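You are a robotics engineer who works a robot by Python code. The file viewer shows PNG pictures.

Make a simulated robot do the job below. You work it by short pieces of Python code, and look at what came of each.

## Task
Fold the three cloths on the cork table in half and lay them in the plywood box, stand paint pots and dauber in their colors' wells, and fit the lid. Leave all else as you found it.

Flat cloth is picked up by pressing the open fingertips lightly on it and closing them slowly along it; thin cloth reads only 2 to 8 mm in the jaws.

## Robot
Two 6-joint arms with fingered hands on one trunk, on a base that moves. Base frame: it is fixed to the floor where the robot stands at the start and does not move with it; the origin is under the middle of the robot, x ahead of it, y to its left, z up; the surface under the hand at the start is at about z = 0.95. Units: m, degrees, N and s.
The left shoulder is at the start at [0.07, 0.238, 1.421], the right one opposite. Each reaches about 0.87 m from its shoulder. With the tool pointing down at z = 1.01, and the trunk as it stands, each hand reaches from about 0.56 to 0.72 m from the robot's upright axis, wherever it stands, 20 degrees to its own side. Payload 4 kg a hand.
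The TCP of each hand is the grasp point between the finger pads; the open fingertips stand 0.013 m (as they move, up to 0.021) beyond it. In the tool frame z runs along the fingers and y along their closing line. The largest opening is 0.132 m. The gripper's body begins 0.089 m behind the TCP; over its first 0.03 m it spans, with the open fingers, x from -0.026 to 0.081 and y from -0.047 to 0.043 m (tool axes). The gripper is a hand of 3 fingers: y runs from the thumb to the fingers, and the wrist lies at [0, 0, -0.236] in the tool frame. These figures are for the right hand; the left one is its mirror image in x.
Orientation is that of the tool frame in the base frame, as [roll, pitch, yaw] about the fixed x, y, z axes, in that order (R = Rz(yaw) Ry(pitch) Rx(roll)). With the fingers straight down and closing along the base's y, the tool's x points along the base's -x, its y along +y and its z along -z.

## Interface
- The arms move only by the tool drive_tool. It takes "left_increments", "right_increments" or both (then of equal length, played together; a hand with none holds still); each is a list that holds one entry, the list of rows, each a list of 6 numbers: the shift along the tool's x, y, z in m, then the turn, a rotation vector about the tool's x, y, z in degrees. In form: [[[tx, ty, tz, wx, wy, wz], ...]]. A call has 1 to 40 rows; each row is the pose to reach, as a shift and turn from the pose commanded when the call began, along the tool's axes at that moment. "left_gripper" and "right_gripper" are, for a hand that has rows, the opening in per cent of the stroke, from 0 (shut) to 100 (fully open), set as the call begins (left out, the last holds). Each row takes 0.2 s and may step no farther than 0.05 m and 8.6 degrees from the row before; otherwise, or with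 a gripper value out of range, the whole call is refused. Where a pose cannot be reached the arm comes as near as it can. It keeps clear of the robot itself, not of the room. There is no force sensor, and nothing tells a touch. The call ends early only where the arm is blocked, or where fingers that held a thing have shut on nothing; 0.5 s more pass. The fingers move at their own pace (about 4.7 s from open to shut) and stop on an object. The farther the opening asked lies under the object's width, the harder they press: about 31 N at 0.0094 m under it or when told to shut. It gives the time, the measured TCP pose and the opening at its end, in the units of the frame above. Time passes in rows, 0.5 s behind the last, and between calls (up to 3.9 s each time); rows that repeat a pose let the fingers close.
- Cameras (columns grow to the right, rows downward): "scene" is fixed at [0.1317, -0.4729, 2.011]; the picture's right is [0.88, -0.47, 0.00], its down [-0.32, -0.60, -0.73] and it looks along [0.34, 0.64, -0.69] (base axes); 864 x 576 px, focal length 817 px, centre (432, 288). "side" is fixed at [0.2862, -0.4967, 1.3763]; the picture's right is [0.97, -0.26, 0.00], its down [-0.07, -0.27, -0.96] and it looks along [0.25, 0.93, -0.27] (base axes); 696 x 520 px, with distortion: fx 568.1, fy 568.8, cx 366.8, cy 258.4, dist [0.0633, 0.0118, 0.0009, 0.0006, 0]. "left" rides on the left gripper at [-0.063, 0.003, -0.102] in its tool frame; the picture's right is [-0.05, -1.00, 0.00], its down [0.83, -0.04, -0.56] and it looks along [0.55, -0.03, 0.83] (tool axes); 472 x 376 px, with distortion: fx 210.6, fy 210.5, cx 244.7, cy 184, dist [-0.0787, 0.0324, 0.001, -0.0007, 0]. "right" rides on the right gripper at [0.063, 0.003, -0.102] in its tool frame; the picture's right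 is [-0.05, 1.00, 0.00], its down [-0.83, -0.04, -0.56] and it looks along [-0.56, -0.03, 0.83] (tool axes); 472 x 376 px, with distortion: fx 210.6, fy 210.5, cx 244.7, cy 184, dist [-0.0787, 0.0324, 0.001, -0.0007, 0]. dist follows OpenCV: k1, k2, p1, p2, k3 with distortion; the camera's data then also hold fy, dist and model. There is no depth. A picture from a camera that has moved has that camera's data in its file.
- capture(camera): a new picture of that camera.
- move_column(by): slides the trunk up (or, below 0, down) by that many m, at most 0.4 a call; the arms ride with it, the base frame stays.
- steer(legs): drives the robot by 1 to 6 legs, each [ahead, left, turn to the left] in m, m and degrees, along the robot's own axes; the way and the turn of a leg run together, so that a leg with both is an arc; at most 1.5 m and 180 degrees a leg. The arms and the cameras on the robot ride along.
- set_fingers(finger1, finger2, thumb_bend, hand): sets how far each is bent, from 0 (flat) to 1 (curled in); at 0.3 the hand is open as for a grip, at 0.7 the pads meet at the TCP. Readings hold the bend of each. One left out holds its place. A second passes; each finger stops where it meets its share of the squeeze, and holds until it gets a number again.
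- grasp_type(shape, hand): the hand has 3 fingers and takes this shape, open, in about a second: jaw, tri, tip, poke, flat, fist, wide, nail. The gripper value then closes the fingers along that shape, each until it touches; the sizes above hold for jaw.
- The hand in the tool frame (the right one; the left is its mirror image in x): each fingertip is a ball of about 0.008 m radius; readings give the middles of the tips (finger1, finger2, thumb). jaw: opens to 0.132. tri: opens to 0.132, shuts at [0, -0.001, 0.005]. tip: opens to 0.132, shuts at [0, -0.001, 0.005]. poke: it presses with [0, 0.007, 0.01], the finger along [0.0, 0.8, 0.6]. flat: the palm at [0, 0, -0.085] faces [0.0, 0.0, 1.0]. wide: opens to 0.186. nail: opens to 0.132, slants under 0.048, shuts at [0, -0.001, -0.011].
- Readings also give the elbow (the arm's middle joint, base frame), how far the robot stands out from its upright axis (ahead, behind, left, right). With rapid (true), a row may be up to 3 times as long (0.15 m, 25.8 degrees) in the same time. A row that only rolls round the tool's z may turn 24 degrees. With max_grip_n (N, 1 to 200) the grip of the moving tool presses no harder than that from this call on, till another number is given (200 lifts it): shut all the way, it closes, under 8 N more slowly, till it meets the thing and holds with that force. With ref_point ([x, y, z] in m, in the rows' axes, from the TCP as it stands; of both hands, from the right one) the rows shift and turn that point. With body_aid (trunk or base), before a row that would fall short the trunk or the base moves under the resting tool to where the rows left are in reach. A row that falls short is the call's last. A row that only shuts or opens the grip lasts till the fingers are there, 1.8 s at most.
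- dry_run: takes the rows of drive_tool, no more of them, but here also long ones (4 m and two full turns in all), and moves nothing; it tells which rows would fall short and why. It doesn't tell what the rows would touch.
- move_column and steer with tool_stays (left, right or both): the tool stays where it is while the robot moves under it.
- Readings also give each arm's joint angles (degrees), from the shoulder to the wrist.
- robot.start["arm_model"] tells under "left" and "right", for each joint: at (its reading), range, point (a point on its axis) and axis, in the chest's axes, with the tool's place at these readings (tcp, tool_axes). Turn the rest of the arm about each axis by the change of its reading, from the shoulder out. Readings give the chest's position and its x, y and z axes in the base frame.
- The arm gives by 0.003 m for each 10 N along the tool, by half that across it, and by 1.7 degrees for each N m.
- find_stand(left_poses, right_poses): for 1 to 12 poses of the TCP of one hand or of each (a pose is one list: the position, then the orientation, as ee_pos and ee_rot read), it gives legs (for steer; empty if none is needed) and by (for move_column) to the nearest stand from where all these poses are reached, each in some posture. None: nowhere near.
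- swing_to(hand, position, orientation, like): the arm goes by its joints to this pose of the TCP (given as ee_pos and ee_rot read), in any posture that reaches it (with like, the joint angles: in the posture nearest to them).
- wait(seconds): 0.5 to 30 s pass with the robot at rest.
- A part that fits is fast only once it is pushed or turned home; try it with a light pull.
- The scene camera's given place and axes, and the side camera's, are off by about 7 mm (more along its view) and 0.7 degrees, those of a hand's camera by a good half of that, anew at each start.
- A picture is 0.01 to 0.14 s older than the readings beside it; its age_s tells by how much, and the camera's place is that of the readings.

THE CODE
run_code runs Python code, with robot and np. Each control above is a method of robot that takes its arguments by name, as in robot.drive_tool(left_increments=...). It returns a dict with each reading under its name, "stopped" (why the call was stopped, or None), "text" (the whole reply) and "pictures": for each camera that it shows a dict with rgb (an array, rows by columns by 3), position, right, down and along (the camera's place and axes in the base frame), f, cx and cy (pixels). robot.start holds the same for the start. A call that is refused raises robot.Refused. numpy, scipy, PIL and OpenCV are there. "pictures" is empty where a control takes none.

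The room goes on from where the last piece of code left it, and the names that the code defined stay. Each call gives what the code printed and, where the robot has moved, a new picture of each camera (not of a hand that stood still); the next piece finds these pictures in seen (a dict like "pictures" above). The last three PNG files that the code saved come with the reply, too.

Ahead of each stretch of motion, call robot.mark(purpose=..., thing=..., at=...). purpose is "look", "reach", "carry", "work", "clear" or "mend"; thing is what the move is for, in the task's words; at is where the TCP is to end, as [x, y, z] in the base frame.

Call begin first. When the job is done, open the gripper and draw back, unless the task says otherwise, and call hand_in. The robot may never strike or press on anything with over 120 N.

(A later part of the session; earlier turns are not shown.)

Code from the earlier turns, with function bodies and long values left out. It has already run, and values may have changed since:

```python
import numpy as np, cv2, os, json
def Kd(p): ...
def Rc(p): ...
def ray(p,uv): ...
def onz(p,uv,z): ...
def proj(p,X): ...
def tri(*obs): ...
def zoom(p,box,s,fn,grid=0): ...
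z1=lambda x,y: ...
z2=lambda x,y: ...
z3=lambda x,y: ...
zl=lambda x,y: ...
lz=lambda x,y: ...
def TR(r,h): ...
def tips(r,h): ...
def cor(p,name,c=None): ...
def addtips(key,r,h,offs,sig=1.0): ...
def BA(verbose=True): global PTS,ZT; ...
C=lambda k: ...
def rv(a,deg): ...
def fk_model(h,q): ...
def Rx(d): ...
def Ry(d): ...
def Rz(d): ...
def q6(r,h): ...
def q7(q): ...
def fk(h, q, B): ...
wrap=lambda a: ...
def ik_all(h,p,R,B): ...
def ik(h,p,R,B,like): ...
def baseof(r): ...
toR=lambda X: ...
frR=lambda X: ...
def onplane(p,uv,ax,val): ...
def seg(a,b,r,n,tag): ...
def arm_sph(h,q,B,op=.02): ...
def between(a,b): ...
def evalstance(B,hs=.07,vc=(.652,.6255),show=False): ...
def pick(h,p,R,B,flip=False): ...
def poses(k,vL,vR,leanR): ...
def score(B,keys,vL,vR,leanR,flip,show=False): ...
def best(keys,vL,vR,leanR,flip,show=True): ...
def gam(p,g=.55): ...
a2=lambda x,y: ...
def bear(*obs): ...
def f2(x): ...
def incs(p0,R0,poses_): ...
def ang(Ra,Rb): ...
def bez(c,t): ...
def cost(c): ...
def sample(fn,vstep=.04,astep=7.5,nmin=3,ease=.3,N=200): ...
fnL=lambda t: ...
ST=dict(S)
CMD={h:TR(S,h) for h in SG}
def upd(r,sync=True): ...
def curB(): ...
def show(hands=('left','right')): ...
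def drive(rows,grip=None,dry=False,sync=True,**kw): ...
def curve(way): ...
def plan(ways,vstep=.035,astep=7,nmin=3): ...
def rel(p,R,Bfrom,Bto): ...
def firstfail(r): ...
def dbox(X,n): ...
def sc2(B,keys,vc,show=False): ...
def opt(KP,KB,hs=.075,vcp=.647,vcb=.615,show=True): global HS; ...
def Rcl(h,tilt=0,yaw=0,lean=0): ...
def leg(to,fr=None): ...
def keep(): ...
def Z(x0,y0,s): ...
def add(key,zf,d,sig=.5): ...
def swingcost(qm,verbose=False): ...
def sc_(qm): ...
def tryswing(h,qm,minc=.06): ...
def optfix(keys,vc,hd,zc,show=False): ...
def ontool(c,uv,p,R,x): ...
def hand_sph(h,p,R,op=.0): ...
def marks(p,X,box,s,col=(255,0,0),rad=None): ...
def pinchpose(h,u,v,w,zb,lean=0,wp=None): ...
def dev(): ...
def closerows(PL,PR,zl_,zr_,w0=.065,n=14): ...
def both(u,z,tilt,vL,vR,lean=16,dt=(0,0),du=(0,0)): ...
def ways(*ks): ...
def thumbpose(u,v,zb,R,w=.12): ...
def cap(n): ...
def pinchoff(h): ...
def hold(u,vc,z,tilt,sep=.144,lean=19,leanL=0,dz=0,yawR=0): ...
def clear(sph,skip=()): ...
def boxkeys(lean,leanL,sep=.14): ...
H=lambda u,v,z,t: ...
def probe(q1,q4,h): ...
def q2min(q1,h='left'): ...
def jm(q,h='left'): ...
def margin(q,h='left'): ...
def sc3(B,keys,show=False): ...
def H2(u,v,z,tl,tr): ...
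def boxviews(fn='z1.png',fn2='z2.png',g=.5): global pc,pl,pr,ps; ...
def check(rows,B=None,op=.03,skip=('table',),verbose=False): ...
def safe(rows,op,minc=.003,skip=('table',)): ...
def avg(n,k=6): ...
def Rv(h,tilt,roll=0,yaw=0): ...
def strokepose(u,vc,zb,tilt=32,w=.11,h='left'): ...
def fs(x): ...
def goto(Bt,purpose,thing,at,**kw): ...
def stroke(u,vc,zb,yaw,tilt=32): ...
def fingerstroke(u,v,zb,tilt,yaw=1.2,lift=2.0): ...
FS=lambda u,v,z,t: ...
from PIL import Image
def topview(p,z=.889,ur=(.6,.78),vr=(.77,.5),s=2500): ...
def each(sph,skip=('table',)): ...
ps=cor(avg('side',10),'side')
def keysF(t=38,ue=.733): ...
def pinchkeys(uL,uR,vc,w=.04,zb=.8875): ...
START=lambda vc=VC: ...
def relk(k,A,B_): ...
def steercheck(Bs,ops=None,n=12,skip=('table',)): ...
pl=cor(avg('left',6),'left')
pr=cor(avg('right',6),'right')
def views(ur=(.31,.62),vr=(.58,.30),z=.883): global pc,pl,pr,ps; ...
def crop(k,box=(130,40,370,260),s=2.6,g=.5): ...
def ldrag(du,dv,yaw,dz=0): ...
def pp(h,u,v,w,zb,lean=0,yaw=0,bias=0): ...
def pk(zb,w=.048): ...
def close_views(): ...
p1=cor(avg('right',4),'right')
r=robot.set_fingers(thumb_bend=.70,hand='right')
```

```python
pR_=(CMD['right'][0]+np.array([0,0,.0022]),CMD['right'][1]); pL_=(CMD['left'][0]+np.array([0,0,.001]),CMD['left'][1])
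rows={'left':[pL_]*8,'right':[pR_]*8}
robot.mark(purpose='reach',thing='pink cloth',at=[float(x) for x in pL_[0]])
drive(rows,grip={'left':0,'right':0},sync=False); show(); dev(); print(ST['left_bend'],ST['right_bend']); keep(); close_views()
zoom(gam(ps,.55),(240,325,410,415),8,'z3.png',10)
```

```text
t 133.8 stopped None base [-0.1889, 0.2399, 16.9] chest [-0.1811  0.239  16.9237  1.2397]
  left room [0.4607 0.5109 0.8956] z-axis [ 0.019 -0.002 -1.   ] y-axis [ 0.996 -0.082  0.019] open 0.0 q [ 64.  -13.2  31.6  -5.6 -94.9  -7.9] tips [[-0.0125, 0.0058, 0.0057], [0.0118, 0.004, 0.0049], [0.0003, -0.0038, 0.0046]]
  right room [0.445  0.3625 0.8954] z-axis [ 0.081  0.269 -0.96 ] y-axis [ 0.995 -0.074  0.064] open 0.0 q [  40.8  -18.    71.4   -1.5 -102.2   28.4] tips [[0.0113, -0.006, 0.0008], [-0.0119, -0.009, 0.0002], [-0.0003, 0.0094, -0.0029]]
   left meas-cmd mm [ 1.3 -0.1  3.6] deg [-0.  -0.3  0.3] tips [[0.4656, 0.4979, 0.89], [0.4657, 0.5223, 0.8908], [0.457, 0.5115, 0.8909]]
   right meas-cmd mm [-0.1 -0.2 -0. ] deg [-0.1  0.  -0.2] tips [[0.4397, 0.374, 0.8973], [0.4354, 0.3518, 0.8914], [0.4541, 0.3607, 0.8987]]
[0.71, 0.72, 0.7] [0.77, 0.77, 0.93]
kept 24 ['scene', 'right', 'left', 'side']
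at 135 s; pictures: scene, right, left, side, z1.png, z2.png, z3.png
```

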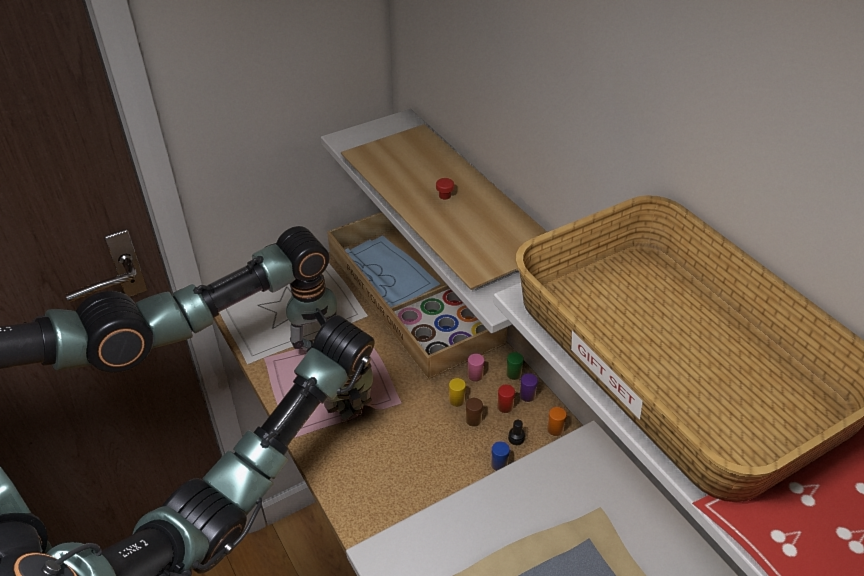

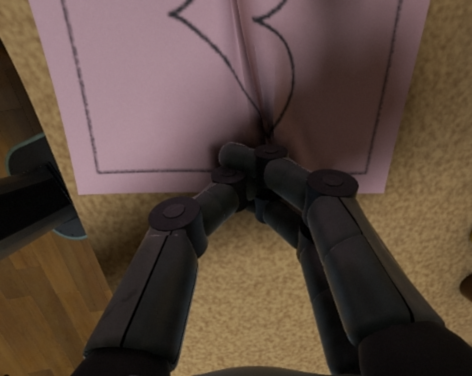

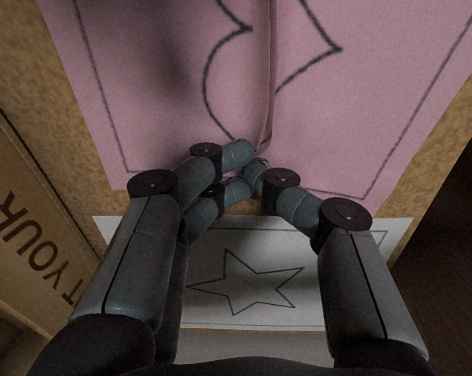

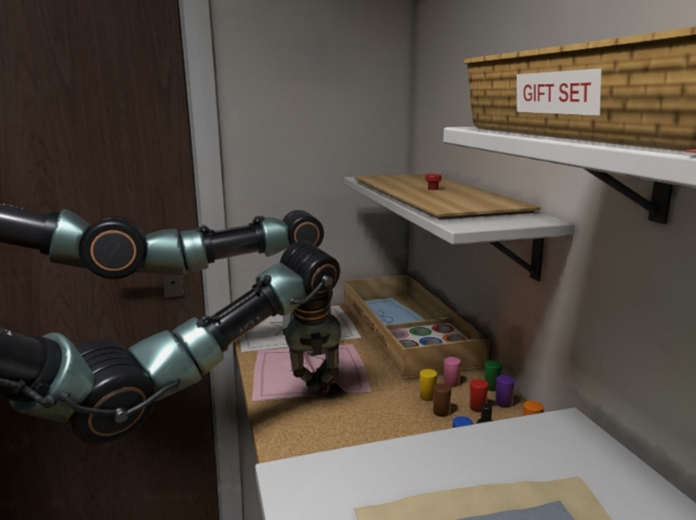

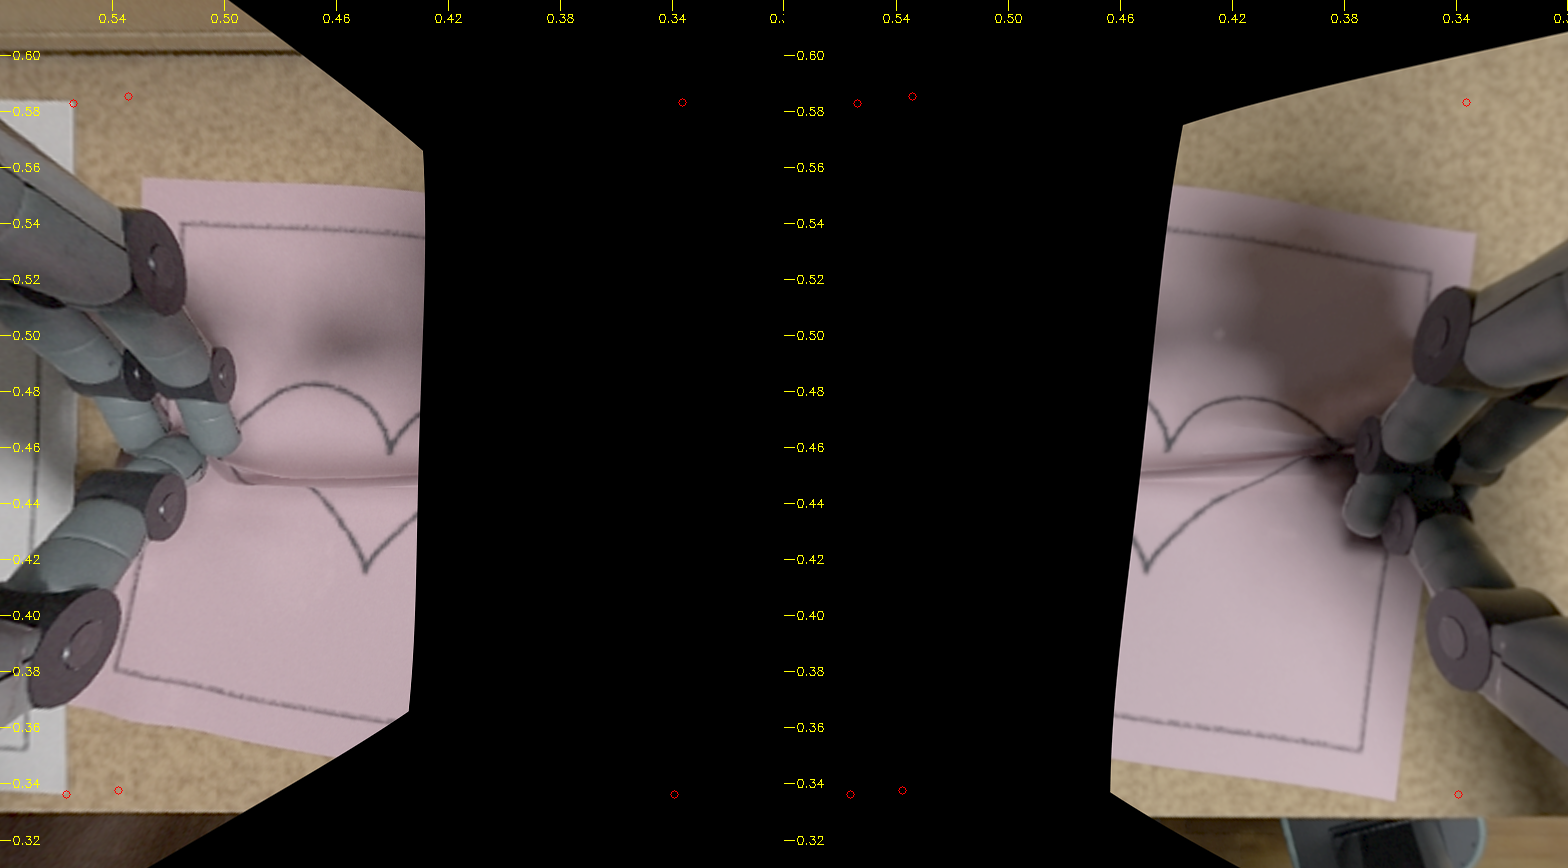

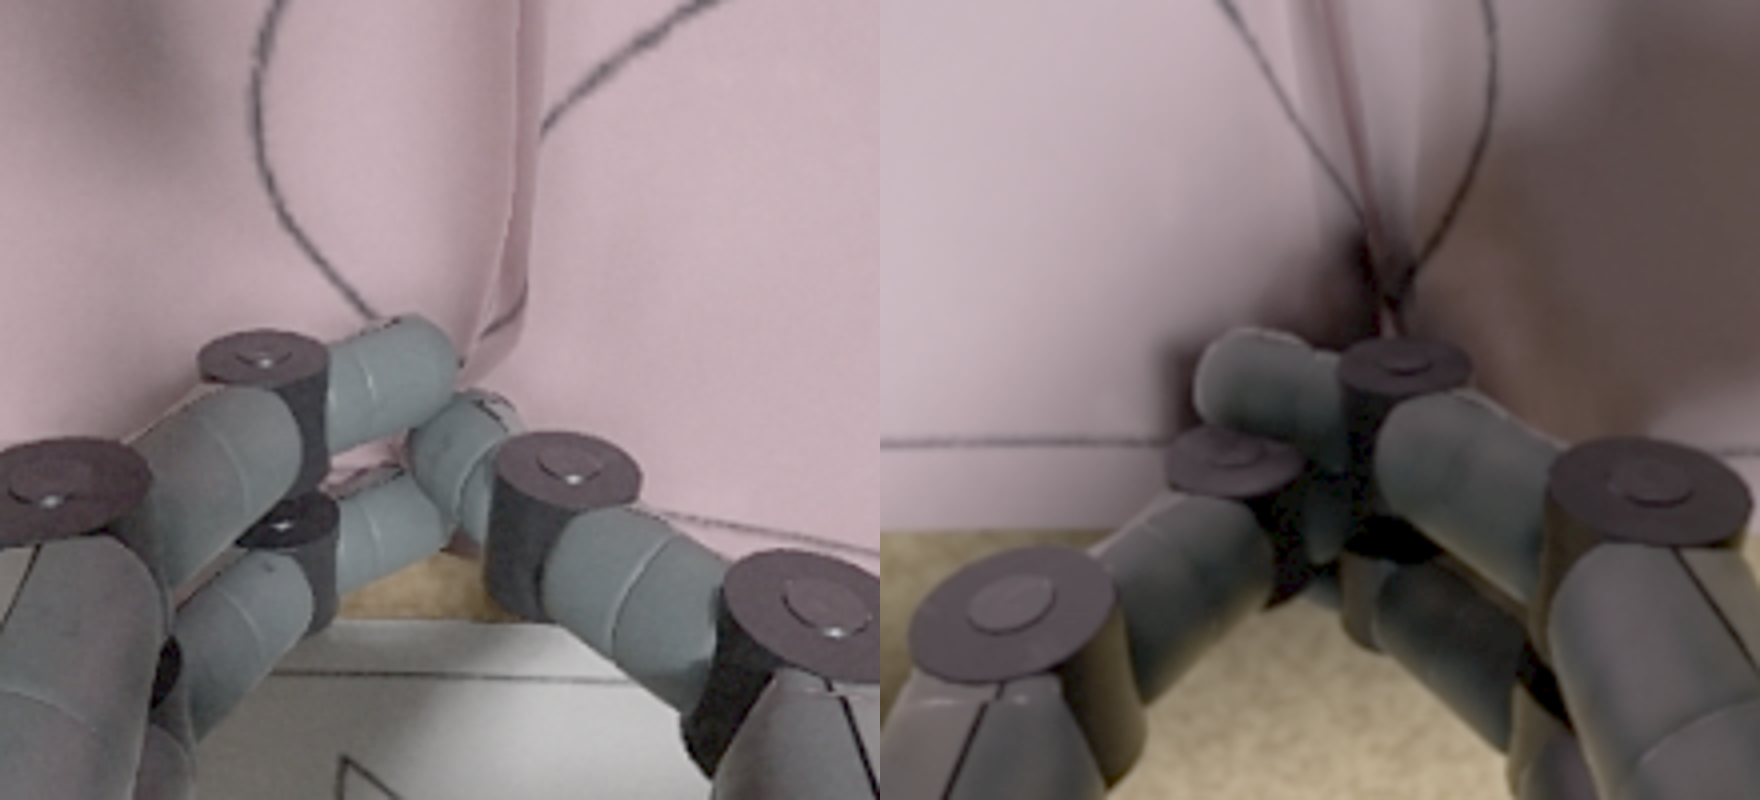

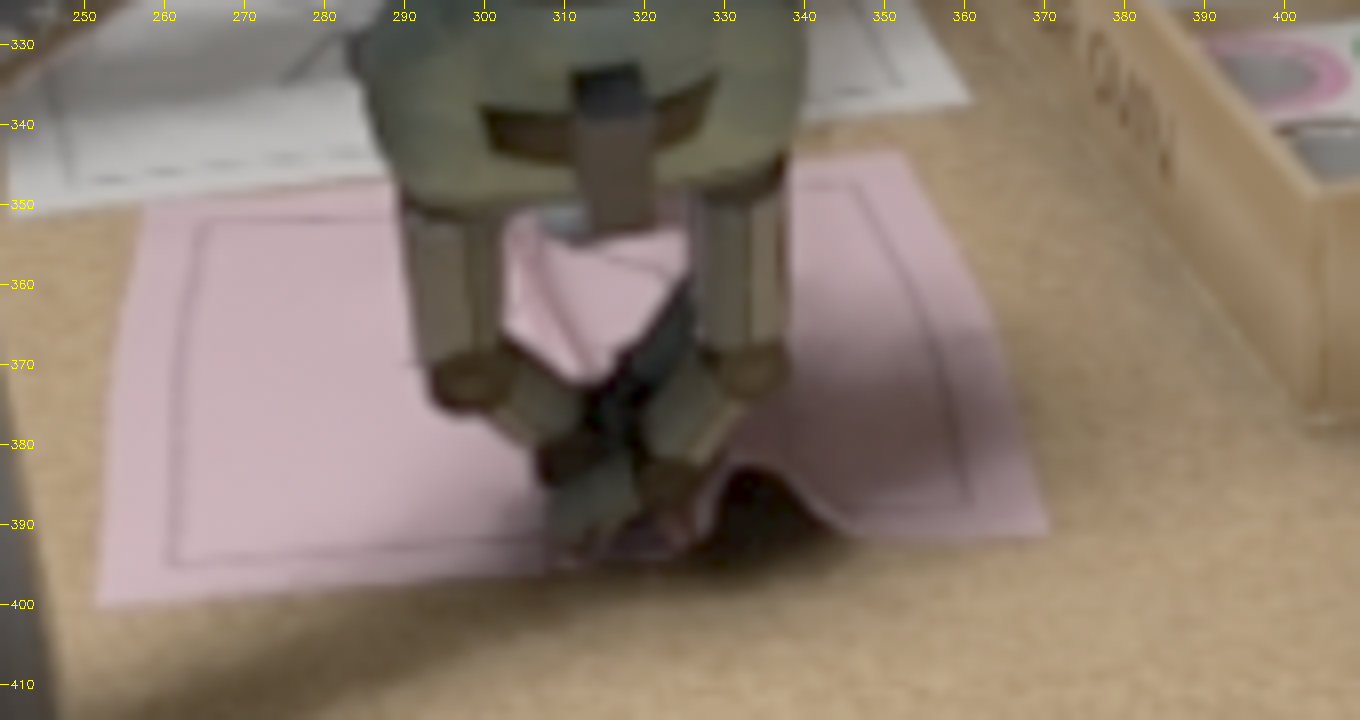

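```python
def up(h,dz,du=0,dv=0): return (CMD[h][0]+frR([du,dv,dz]),CMD[h][1])
rows={'left':[up('left',z,0,-z*.05) for z in(.003,.008,.015,.022,.027,.029)],'right':[up('right',z,z*.2) for z in(.001,.005,.012,.019,.024,.026)]}
if safe(rows,.0):
    robot.mark(purpose='work',thing='pink cloth',at=[float(x) for x in rows['left'][-1][0]])
    drive(rows); show(); dev(); print(ST['left_bend'],ST['right_bend']); keep(); close_views()
    zoom(gam(ps,.55),(240,310,410,415),8,'z3.png',10)
```

```text
rows 6 {'left': [(0.0874, 'bfront', 'finger', 0), (8.3, 5, array([ 64., -14.,  35.,  -6., -99.,  -8.]))], 'right': [(0.1039, 'bfront', 'finger', 3), (0.3, 0, array([  41.,  -18.,   71.,   -1., -102.,   28.]))]} between (0.0126, 'cam', 'cam', 5)
t 139.2 stopped None base [-0.1888, 0.2399, 16.9] chest [-0.1804  0.2394 16.9237  1.2397]
  left room [0.4594 0.5095 0.9218] z-axis [ 0.016 -0.001 -1.   ] y-axis [ 0.997 -0.082  0.016] open 0.0 q [ 64.2 -13.6  35.9  -5.9 -99.7  -8. ] tips [[-0.0125, 0.0058, 0.0057], [0.0118, 0.004, 0.0049], [0.0003, -0.0038, 0.0046]]
  right room [0.4501 0.3633 0.9212] z-axis [ 0.081  0.269 -0.96 ] y-axis [ 0.995 -0.074  0.064] open 0.0 q [  43.4  -18.    71.7   -1.1 -105.1   29.1] tips [[0.0111, -0.0044, 0.0018], [-0.0122, -0.0045, 0.002], [-0.001, 0.006, -0.0015]]
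   left meas-cmd mm [0. 0. 0.] deg [0. 0. 0.] tips [[0.4643, 0.4966, 0.9162], [0.4645, 0.5209, 0.917], [0.4557, 0.5101, 0.9171]]
   right meas-cmd mm [0. 0. 0.] deg [0. 0. 0.] tips [[0.4465, 0.3747, 0.9222], [0.4451, 0.3524, 0.9157], [0.4559, 0.3615, 0.9227]]
[0.71, 0.72, 0.7] [0.75, 0.76, 0.89]
kept 25 ['scene', 'right', 'left', 'side']
at 141 s; pictures: scene, right, left, side, z1.png, z2.png, z3.png
```

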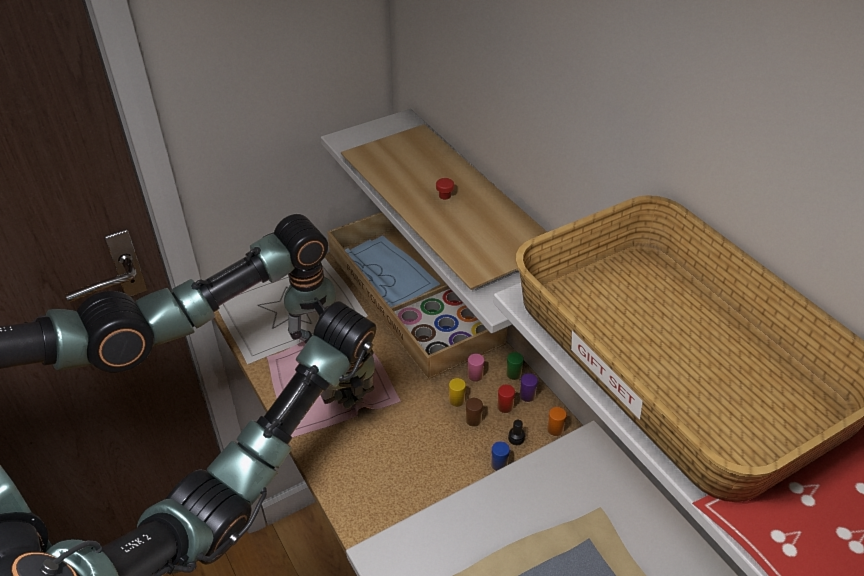

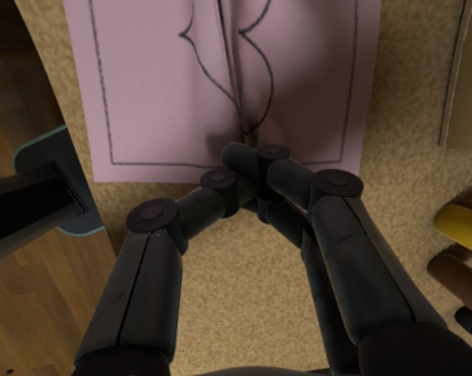

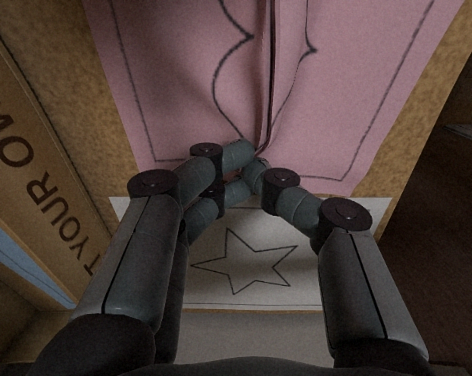

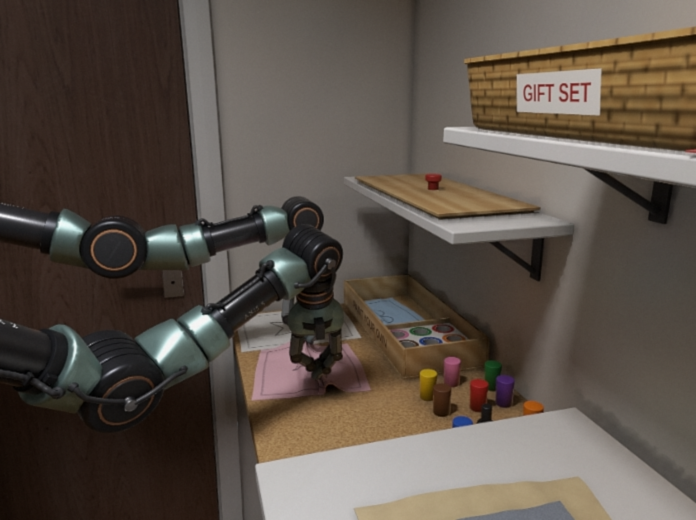

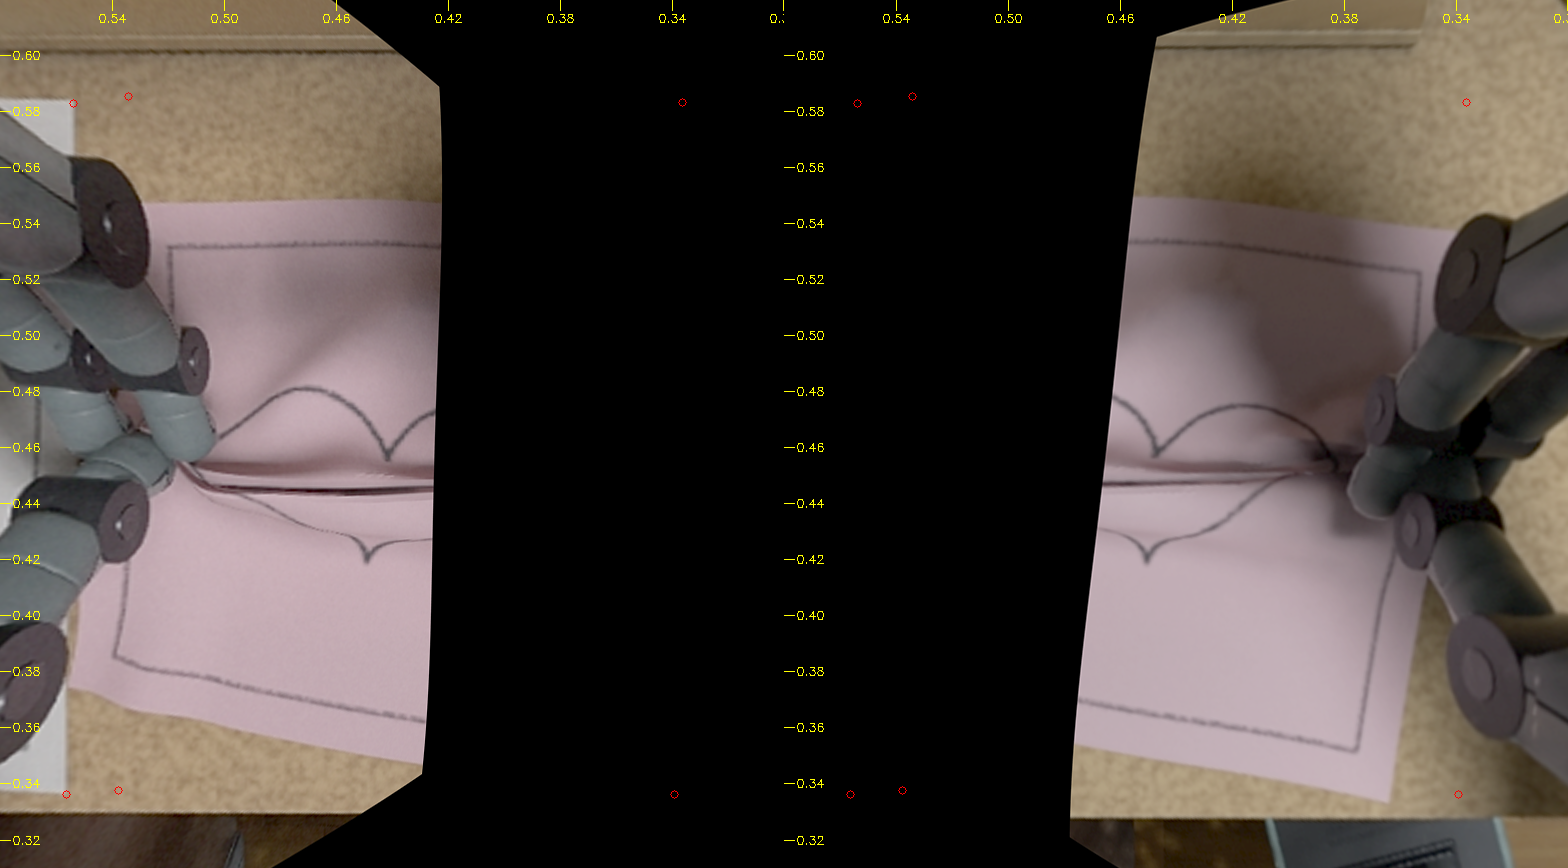

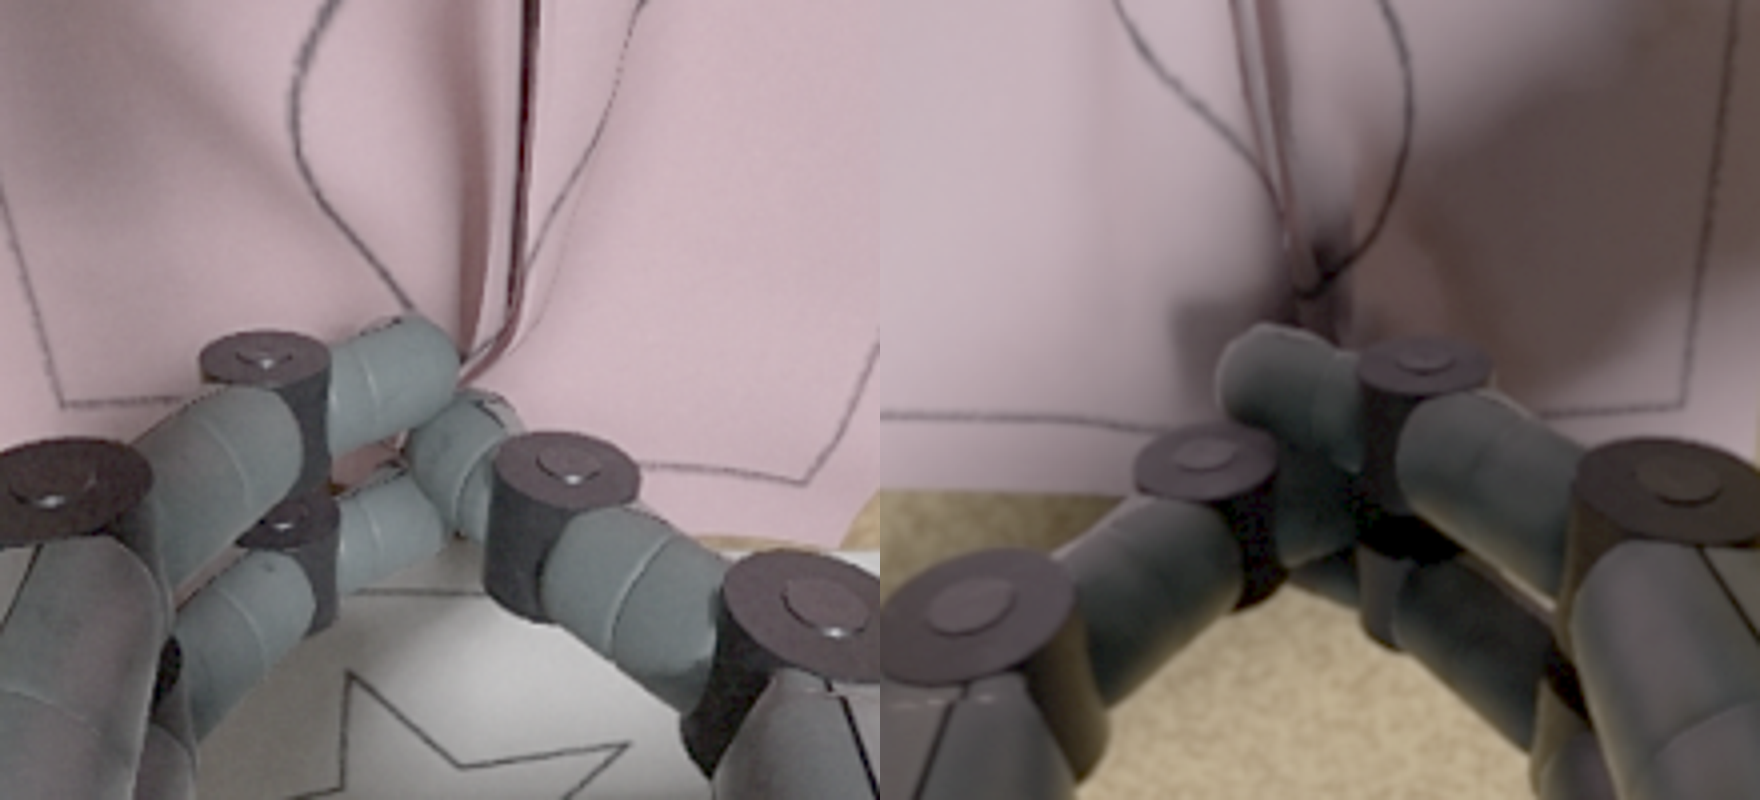

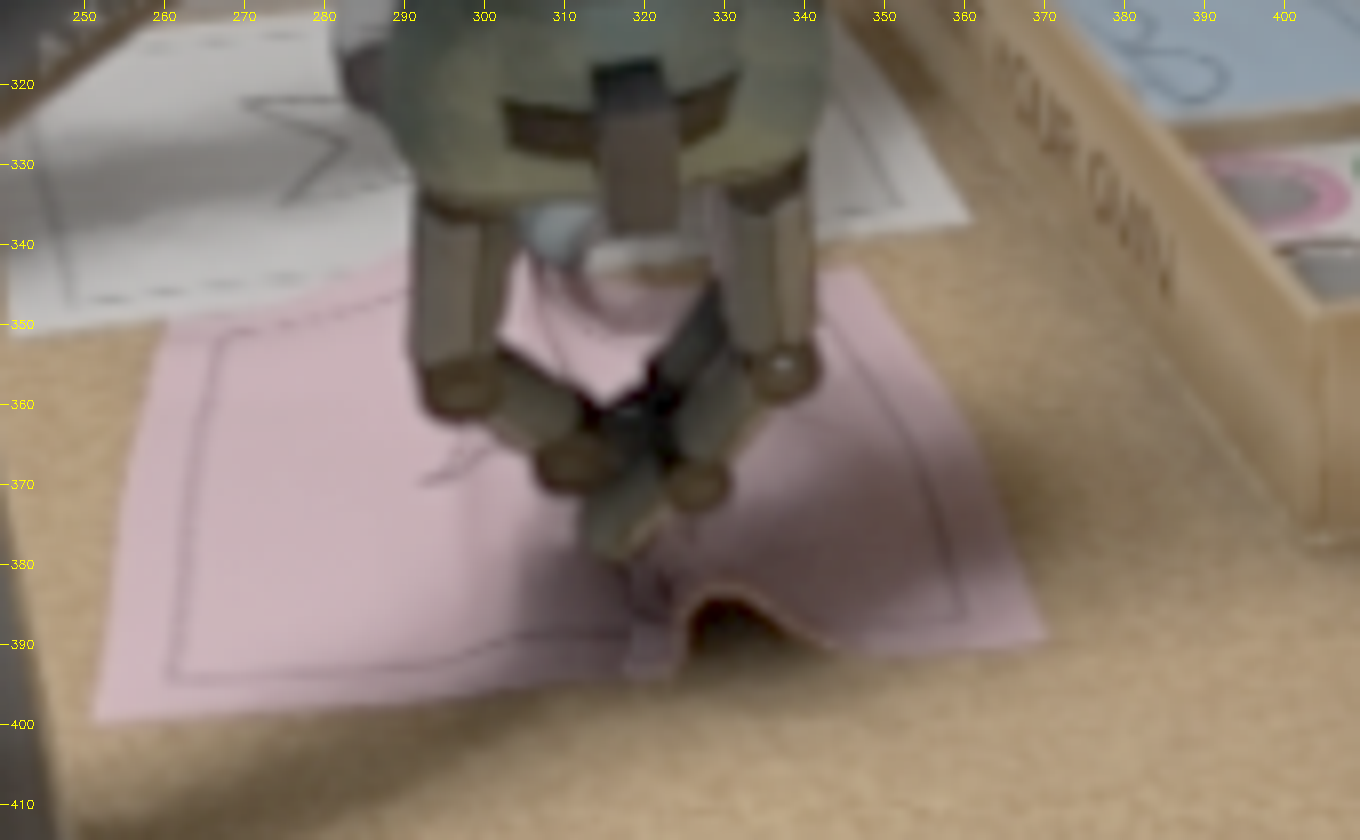

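```python
l1=up('left',.036,-.003,-.018); r1=pp('right',.448,.343,.04,.918,16,-3)
rows=plan({'left':[l1],'right':[r1]},vstep=.008,astep=5,nmin=8)
if safe(rows,.04):
    robot.mark(purpose='mend',thing='pink cloth',at=[float(x) for x in r1[0]])
    drive(rows,grip={'right':.04}); show(); dev(); keep(); close_views()
    zoom(gam(ps,.55),(240,300,410,415),8,'z3.png',10)
```

```text
rows 9 {'left': [(0.0835, 'bfront', 'finger', 0), (6.1, 8, array([  64.,  -16.,   41.,   -7., -105.,   -7.]))], 'right': [(0.0964, 'bfront', 'finger', 0), (1.0, 0, array([  43.,  -18.,   72.,   -1., -105.,   29.]))]} between (0.0112, 'cam', 'cam', 1)
t 143.9 stopped None base [-0.1888, 0.2399, 16.9] chest [-0.1804  0.2393 16.9237  1.2397]
  left room [0.4564 0.4914 0.9579] z-axis [ 0.016 -0.001 -1.   ] y-axis [ 0.997 -0.082  0.016] open 0.0 q [  64.7  -15.7   41.2   -6.9 -105.5   -6.9] tips [[-0.0125, 0.0058, 0.0057], [0.0118, 0.004, 0.0049], [0.0003, -0.0038, 0.0046]]
  right room [0.4483 0.3414 0.9246] z-axis [ 0.083  0.271 -0.959] y-axis [ 0.996 -0.055  0.07 ] open 0.0421 q [  41.7  -16.    76.1    0.4 -107.7   26.9] tips [[0.0125, 0.0283, 0.0059], [-0.0121, 0.0278, 0.0047], [0.0002, -0.0302, 0.004]]
   left meas-cmd mm [0. 0. 0.] deg [0. 0. 0.] tips [[0.4612, 0.4785, 0.9523], [0.4614, 0.5028, 0.9531], [0.4527, 0.492, 0.9532]]
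   right meas-cmd mm [0. 0. 0.] deg [0. 0. 0.] tips [[0.4774, 0.3535, 0.9244], [0.476, 0.3295, 0.9187], [0.4185, 0.3444, 0.9187]]
kept 26 ['scene', 'right', 'left', 'side']
at 145 s; pictures: scene, right, left, side, z1.png, z2.png, z3.png
```

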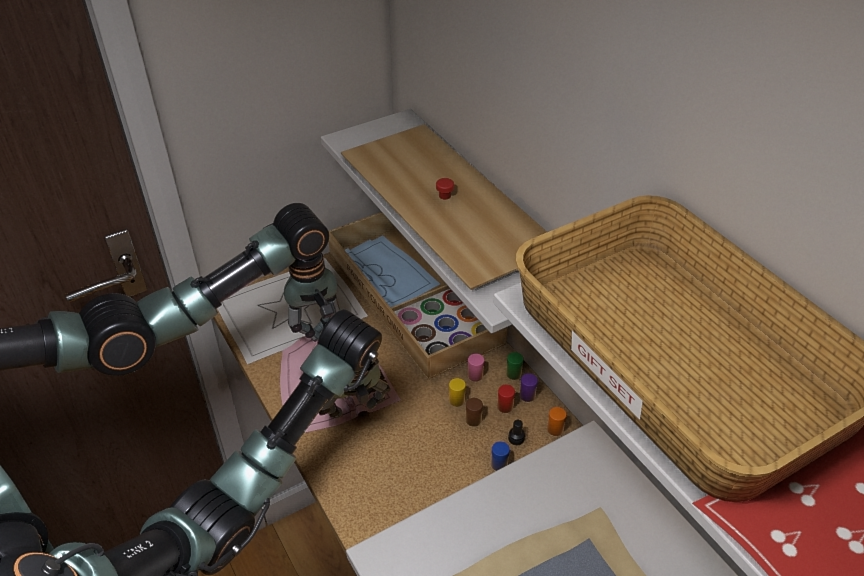

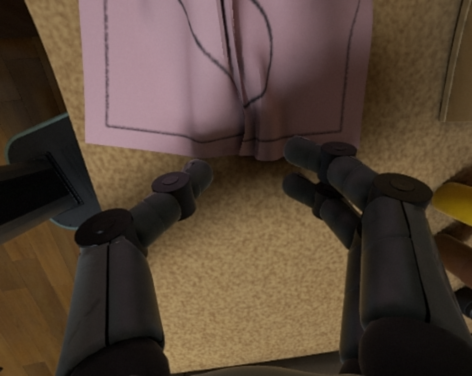

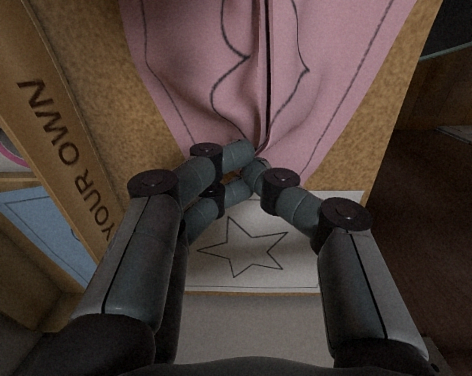

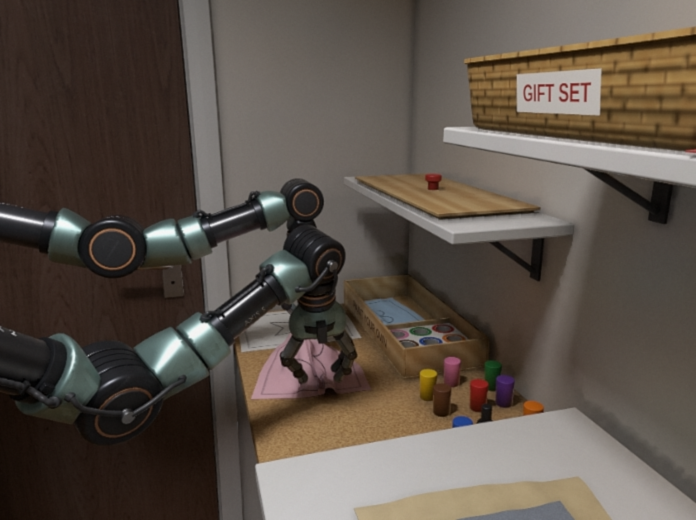

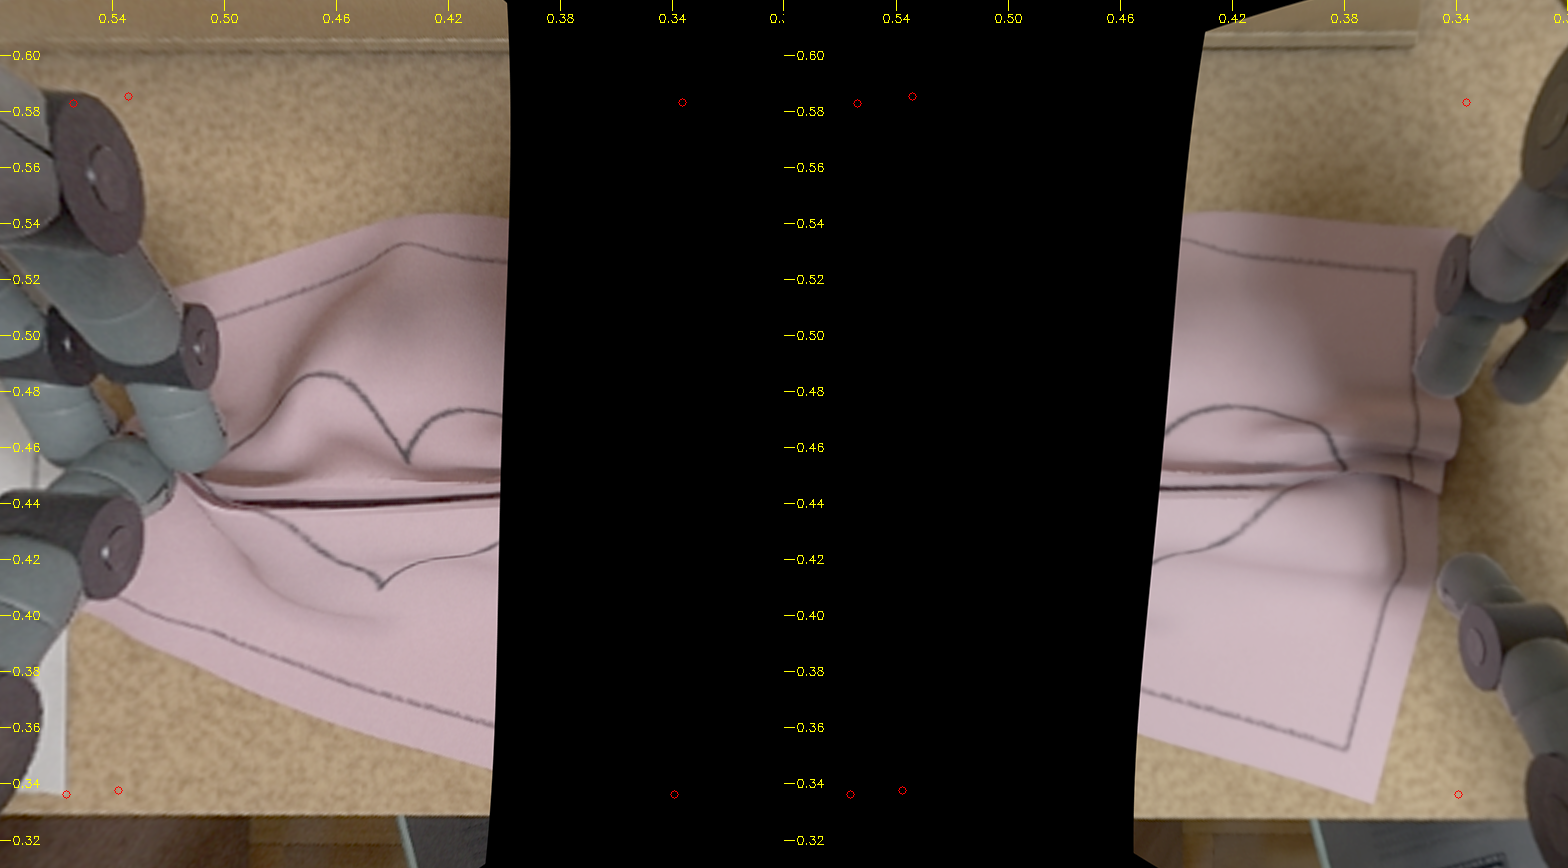

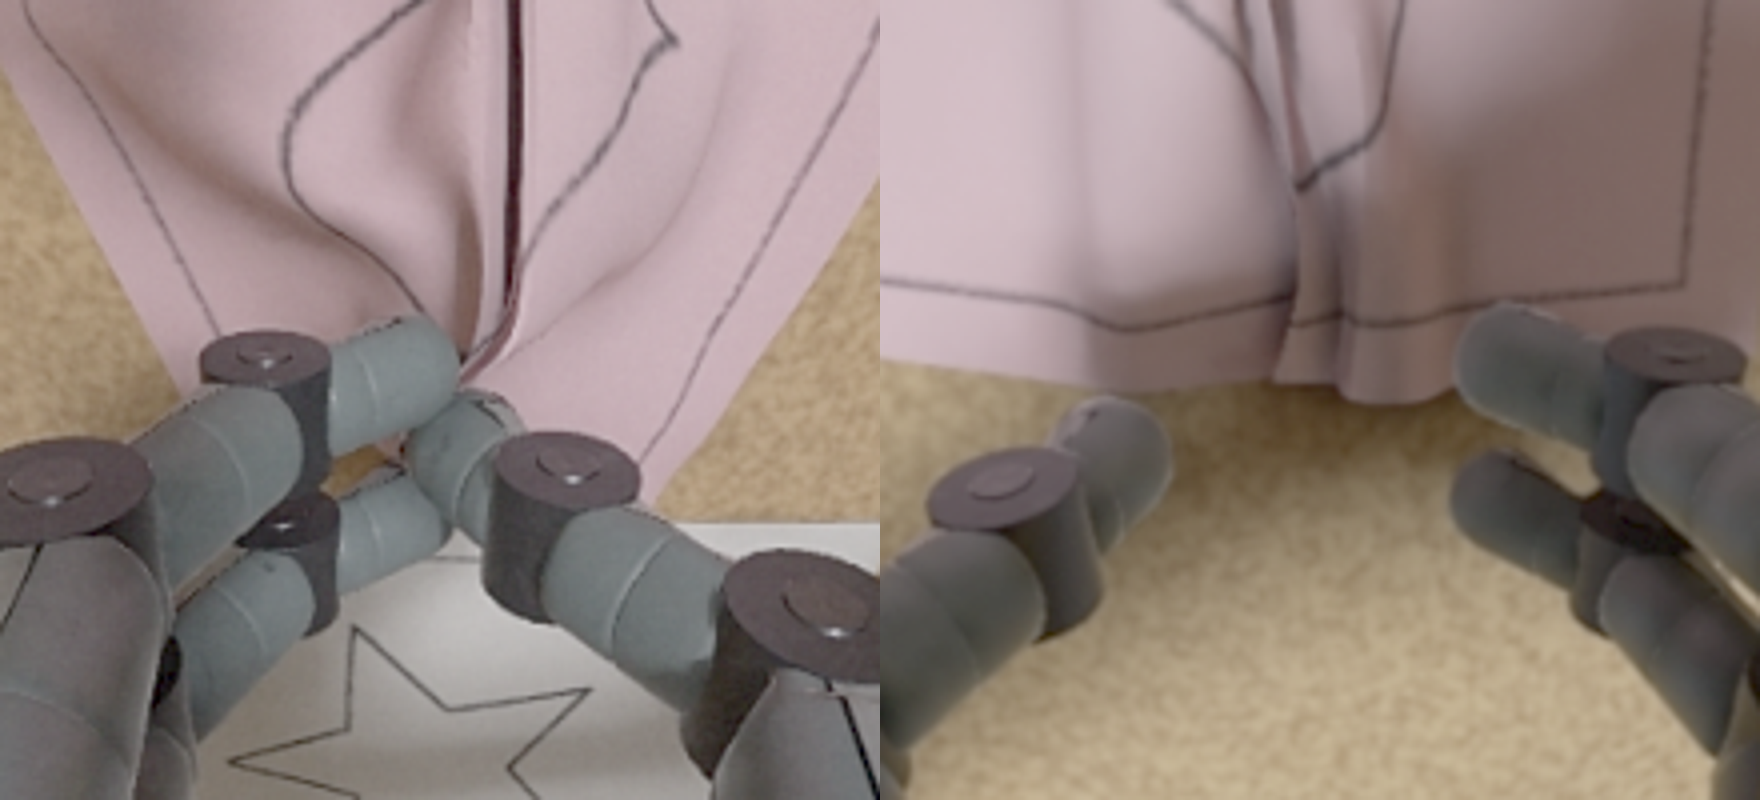

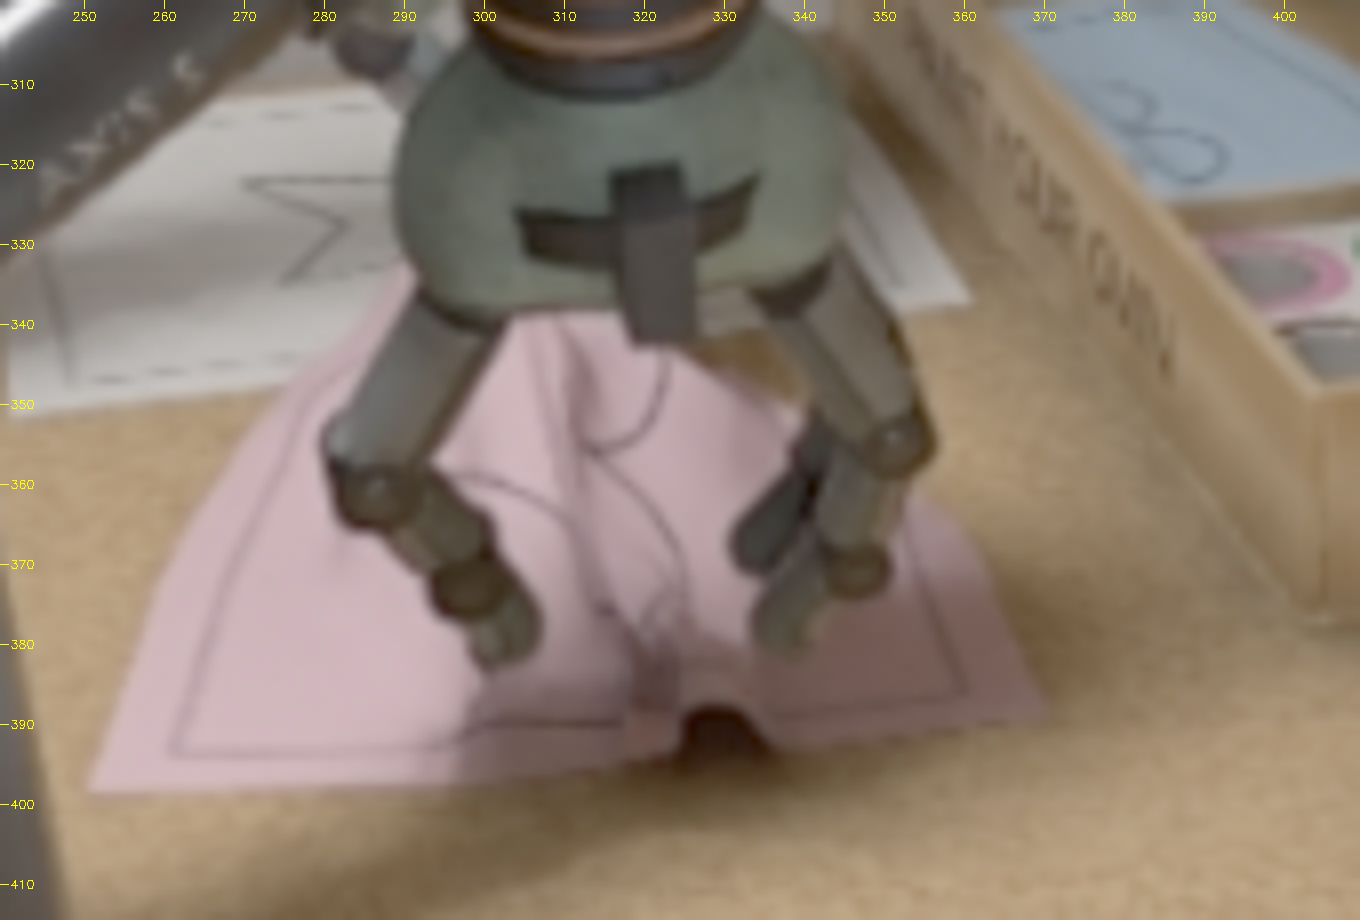

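```python
zoom(gam(pr,.5),(160,0,330,175),6,'z2.png',10)
zoom(gam(pl,.5),(190,0,340,165),6,'z1.png',10)
X,e=tri((pr,(245.6,106.5)),(ps,(314.5,375))); print('crest at heart line',toR(X).round(4),e)
X,e=tri((pl,(247,56)),(ps,(313,355.7))); print('notch',toR(X).round(4),e)
X,e=tri((pr,(260,160.5)),(ps,(329,387.5))); print('hump at edge',toR(X).round(4),e)
X,e=tri((pr,(239,155)),(ps,(317,394))); print('pleat at edge',toR(X).round(4),e)
print('left pinch',toR(tips(ST,'left')).mean(0))
```

```text
crest at heart line [0.4493 0.3794 0.9034] [array([-4.9, -0.3]), array([ 1.7, -0.2])]
notch [0.4557 0.4335 0.914 ] [array([0.7, 0.1]), array([ 0.2, -0. ])]
hump at edge [0.4609 0.3419 0.8962] [array([3.2, 0.2]), array([-1.3,  0.2])]
pleat at edge [0.4438 0.3461 0.8851] [array([-1.1, -0.1]), array([ 0.5, -0. ])]
left pinch [0.4584 0.4911 0.9529]
at 145 s; pictures: z2.png, z1.png
```

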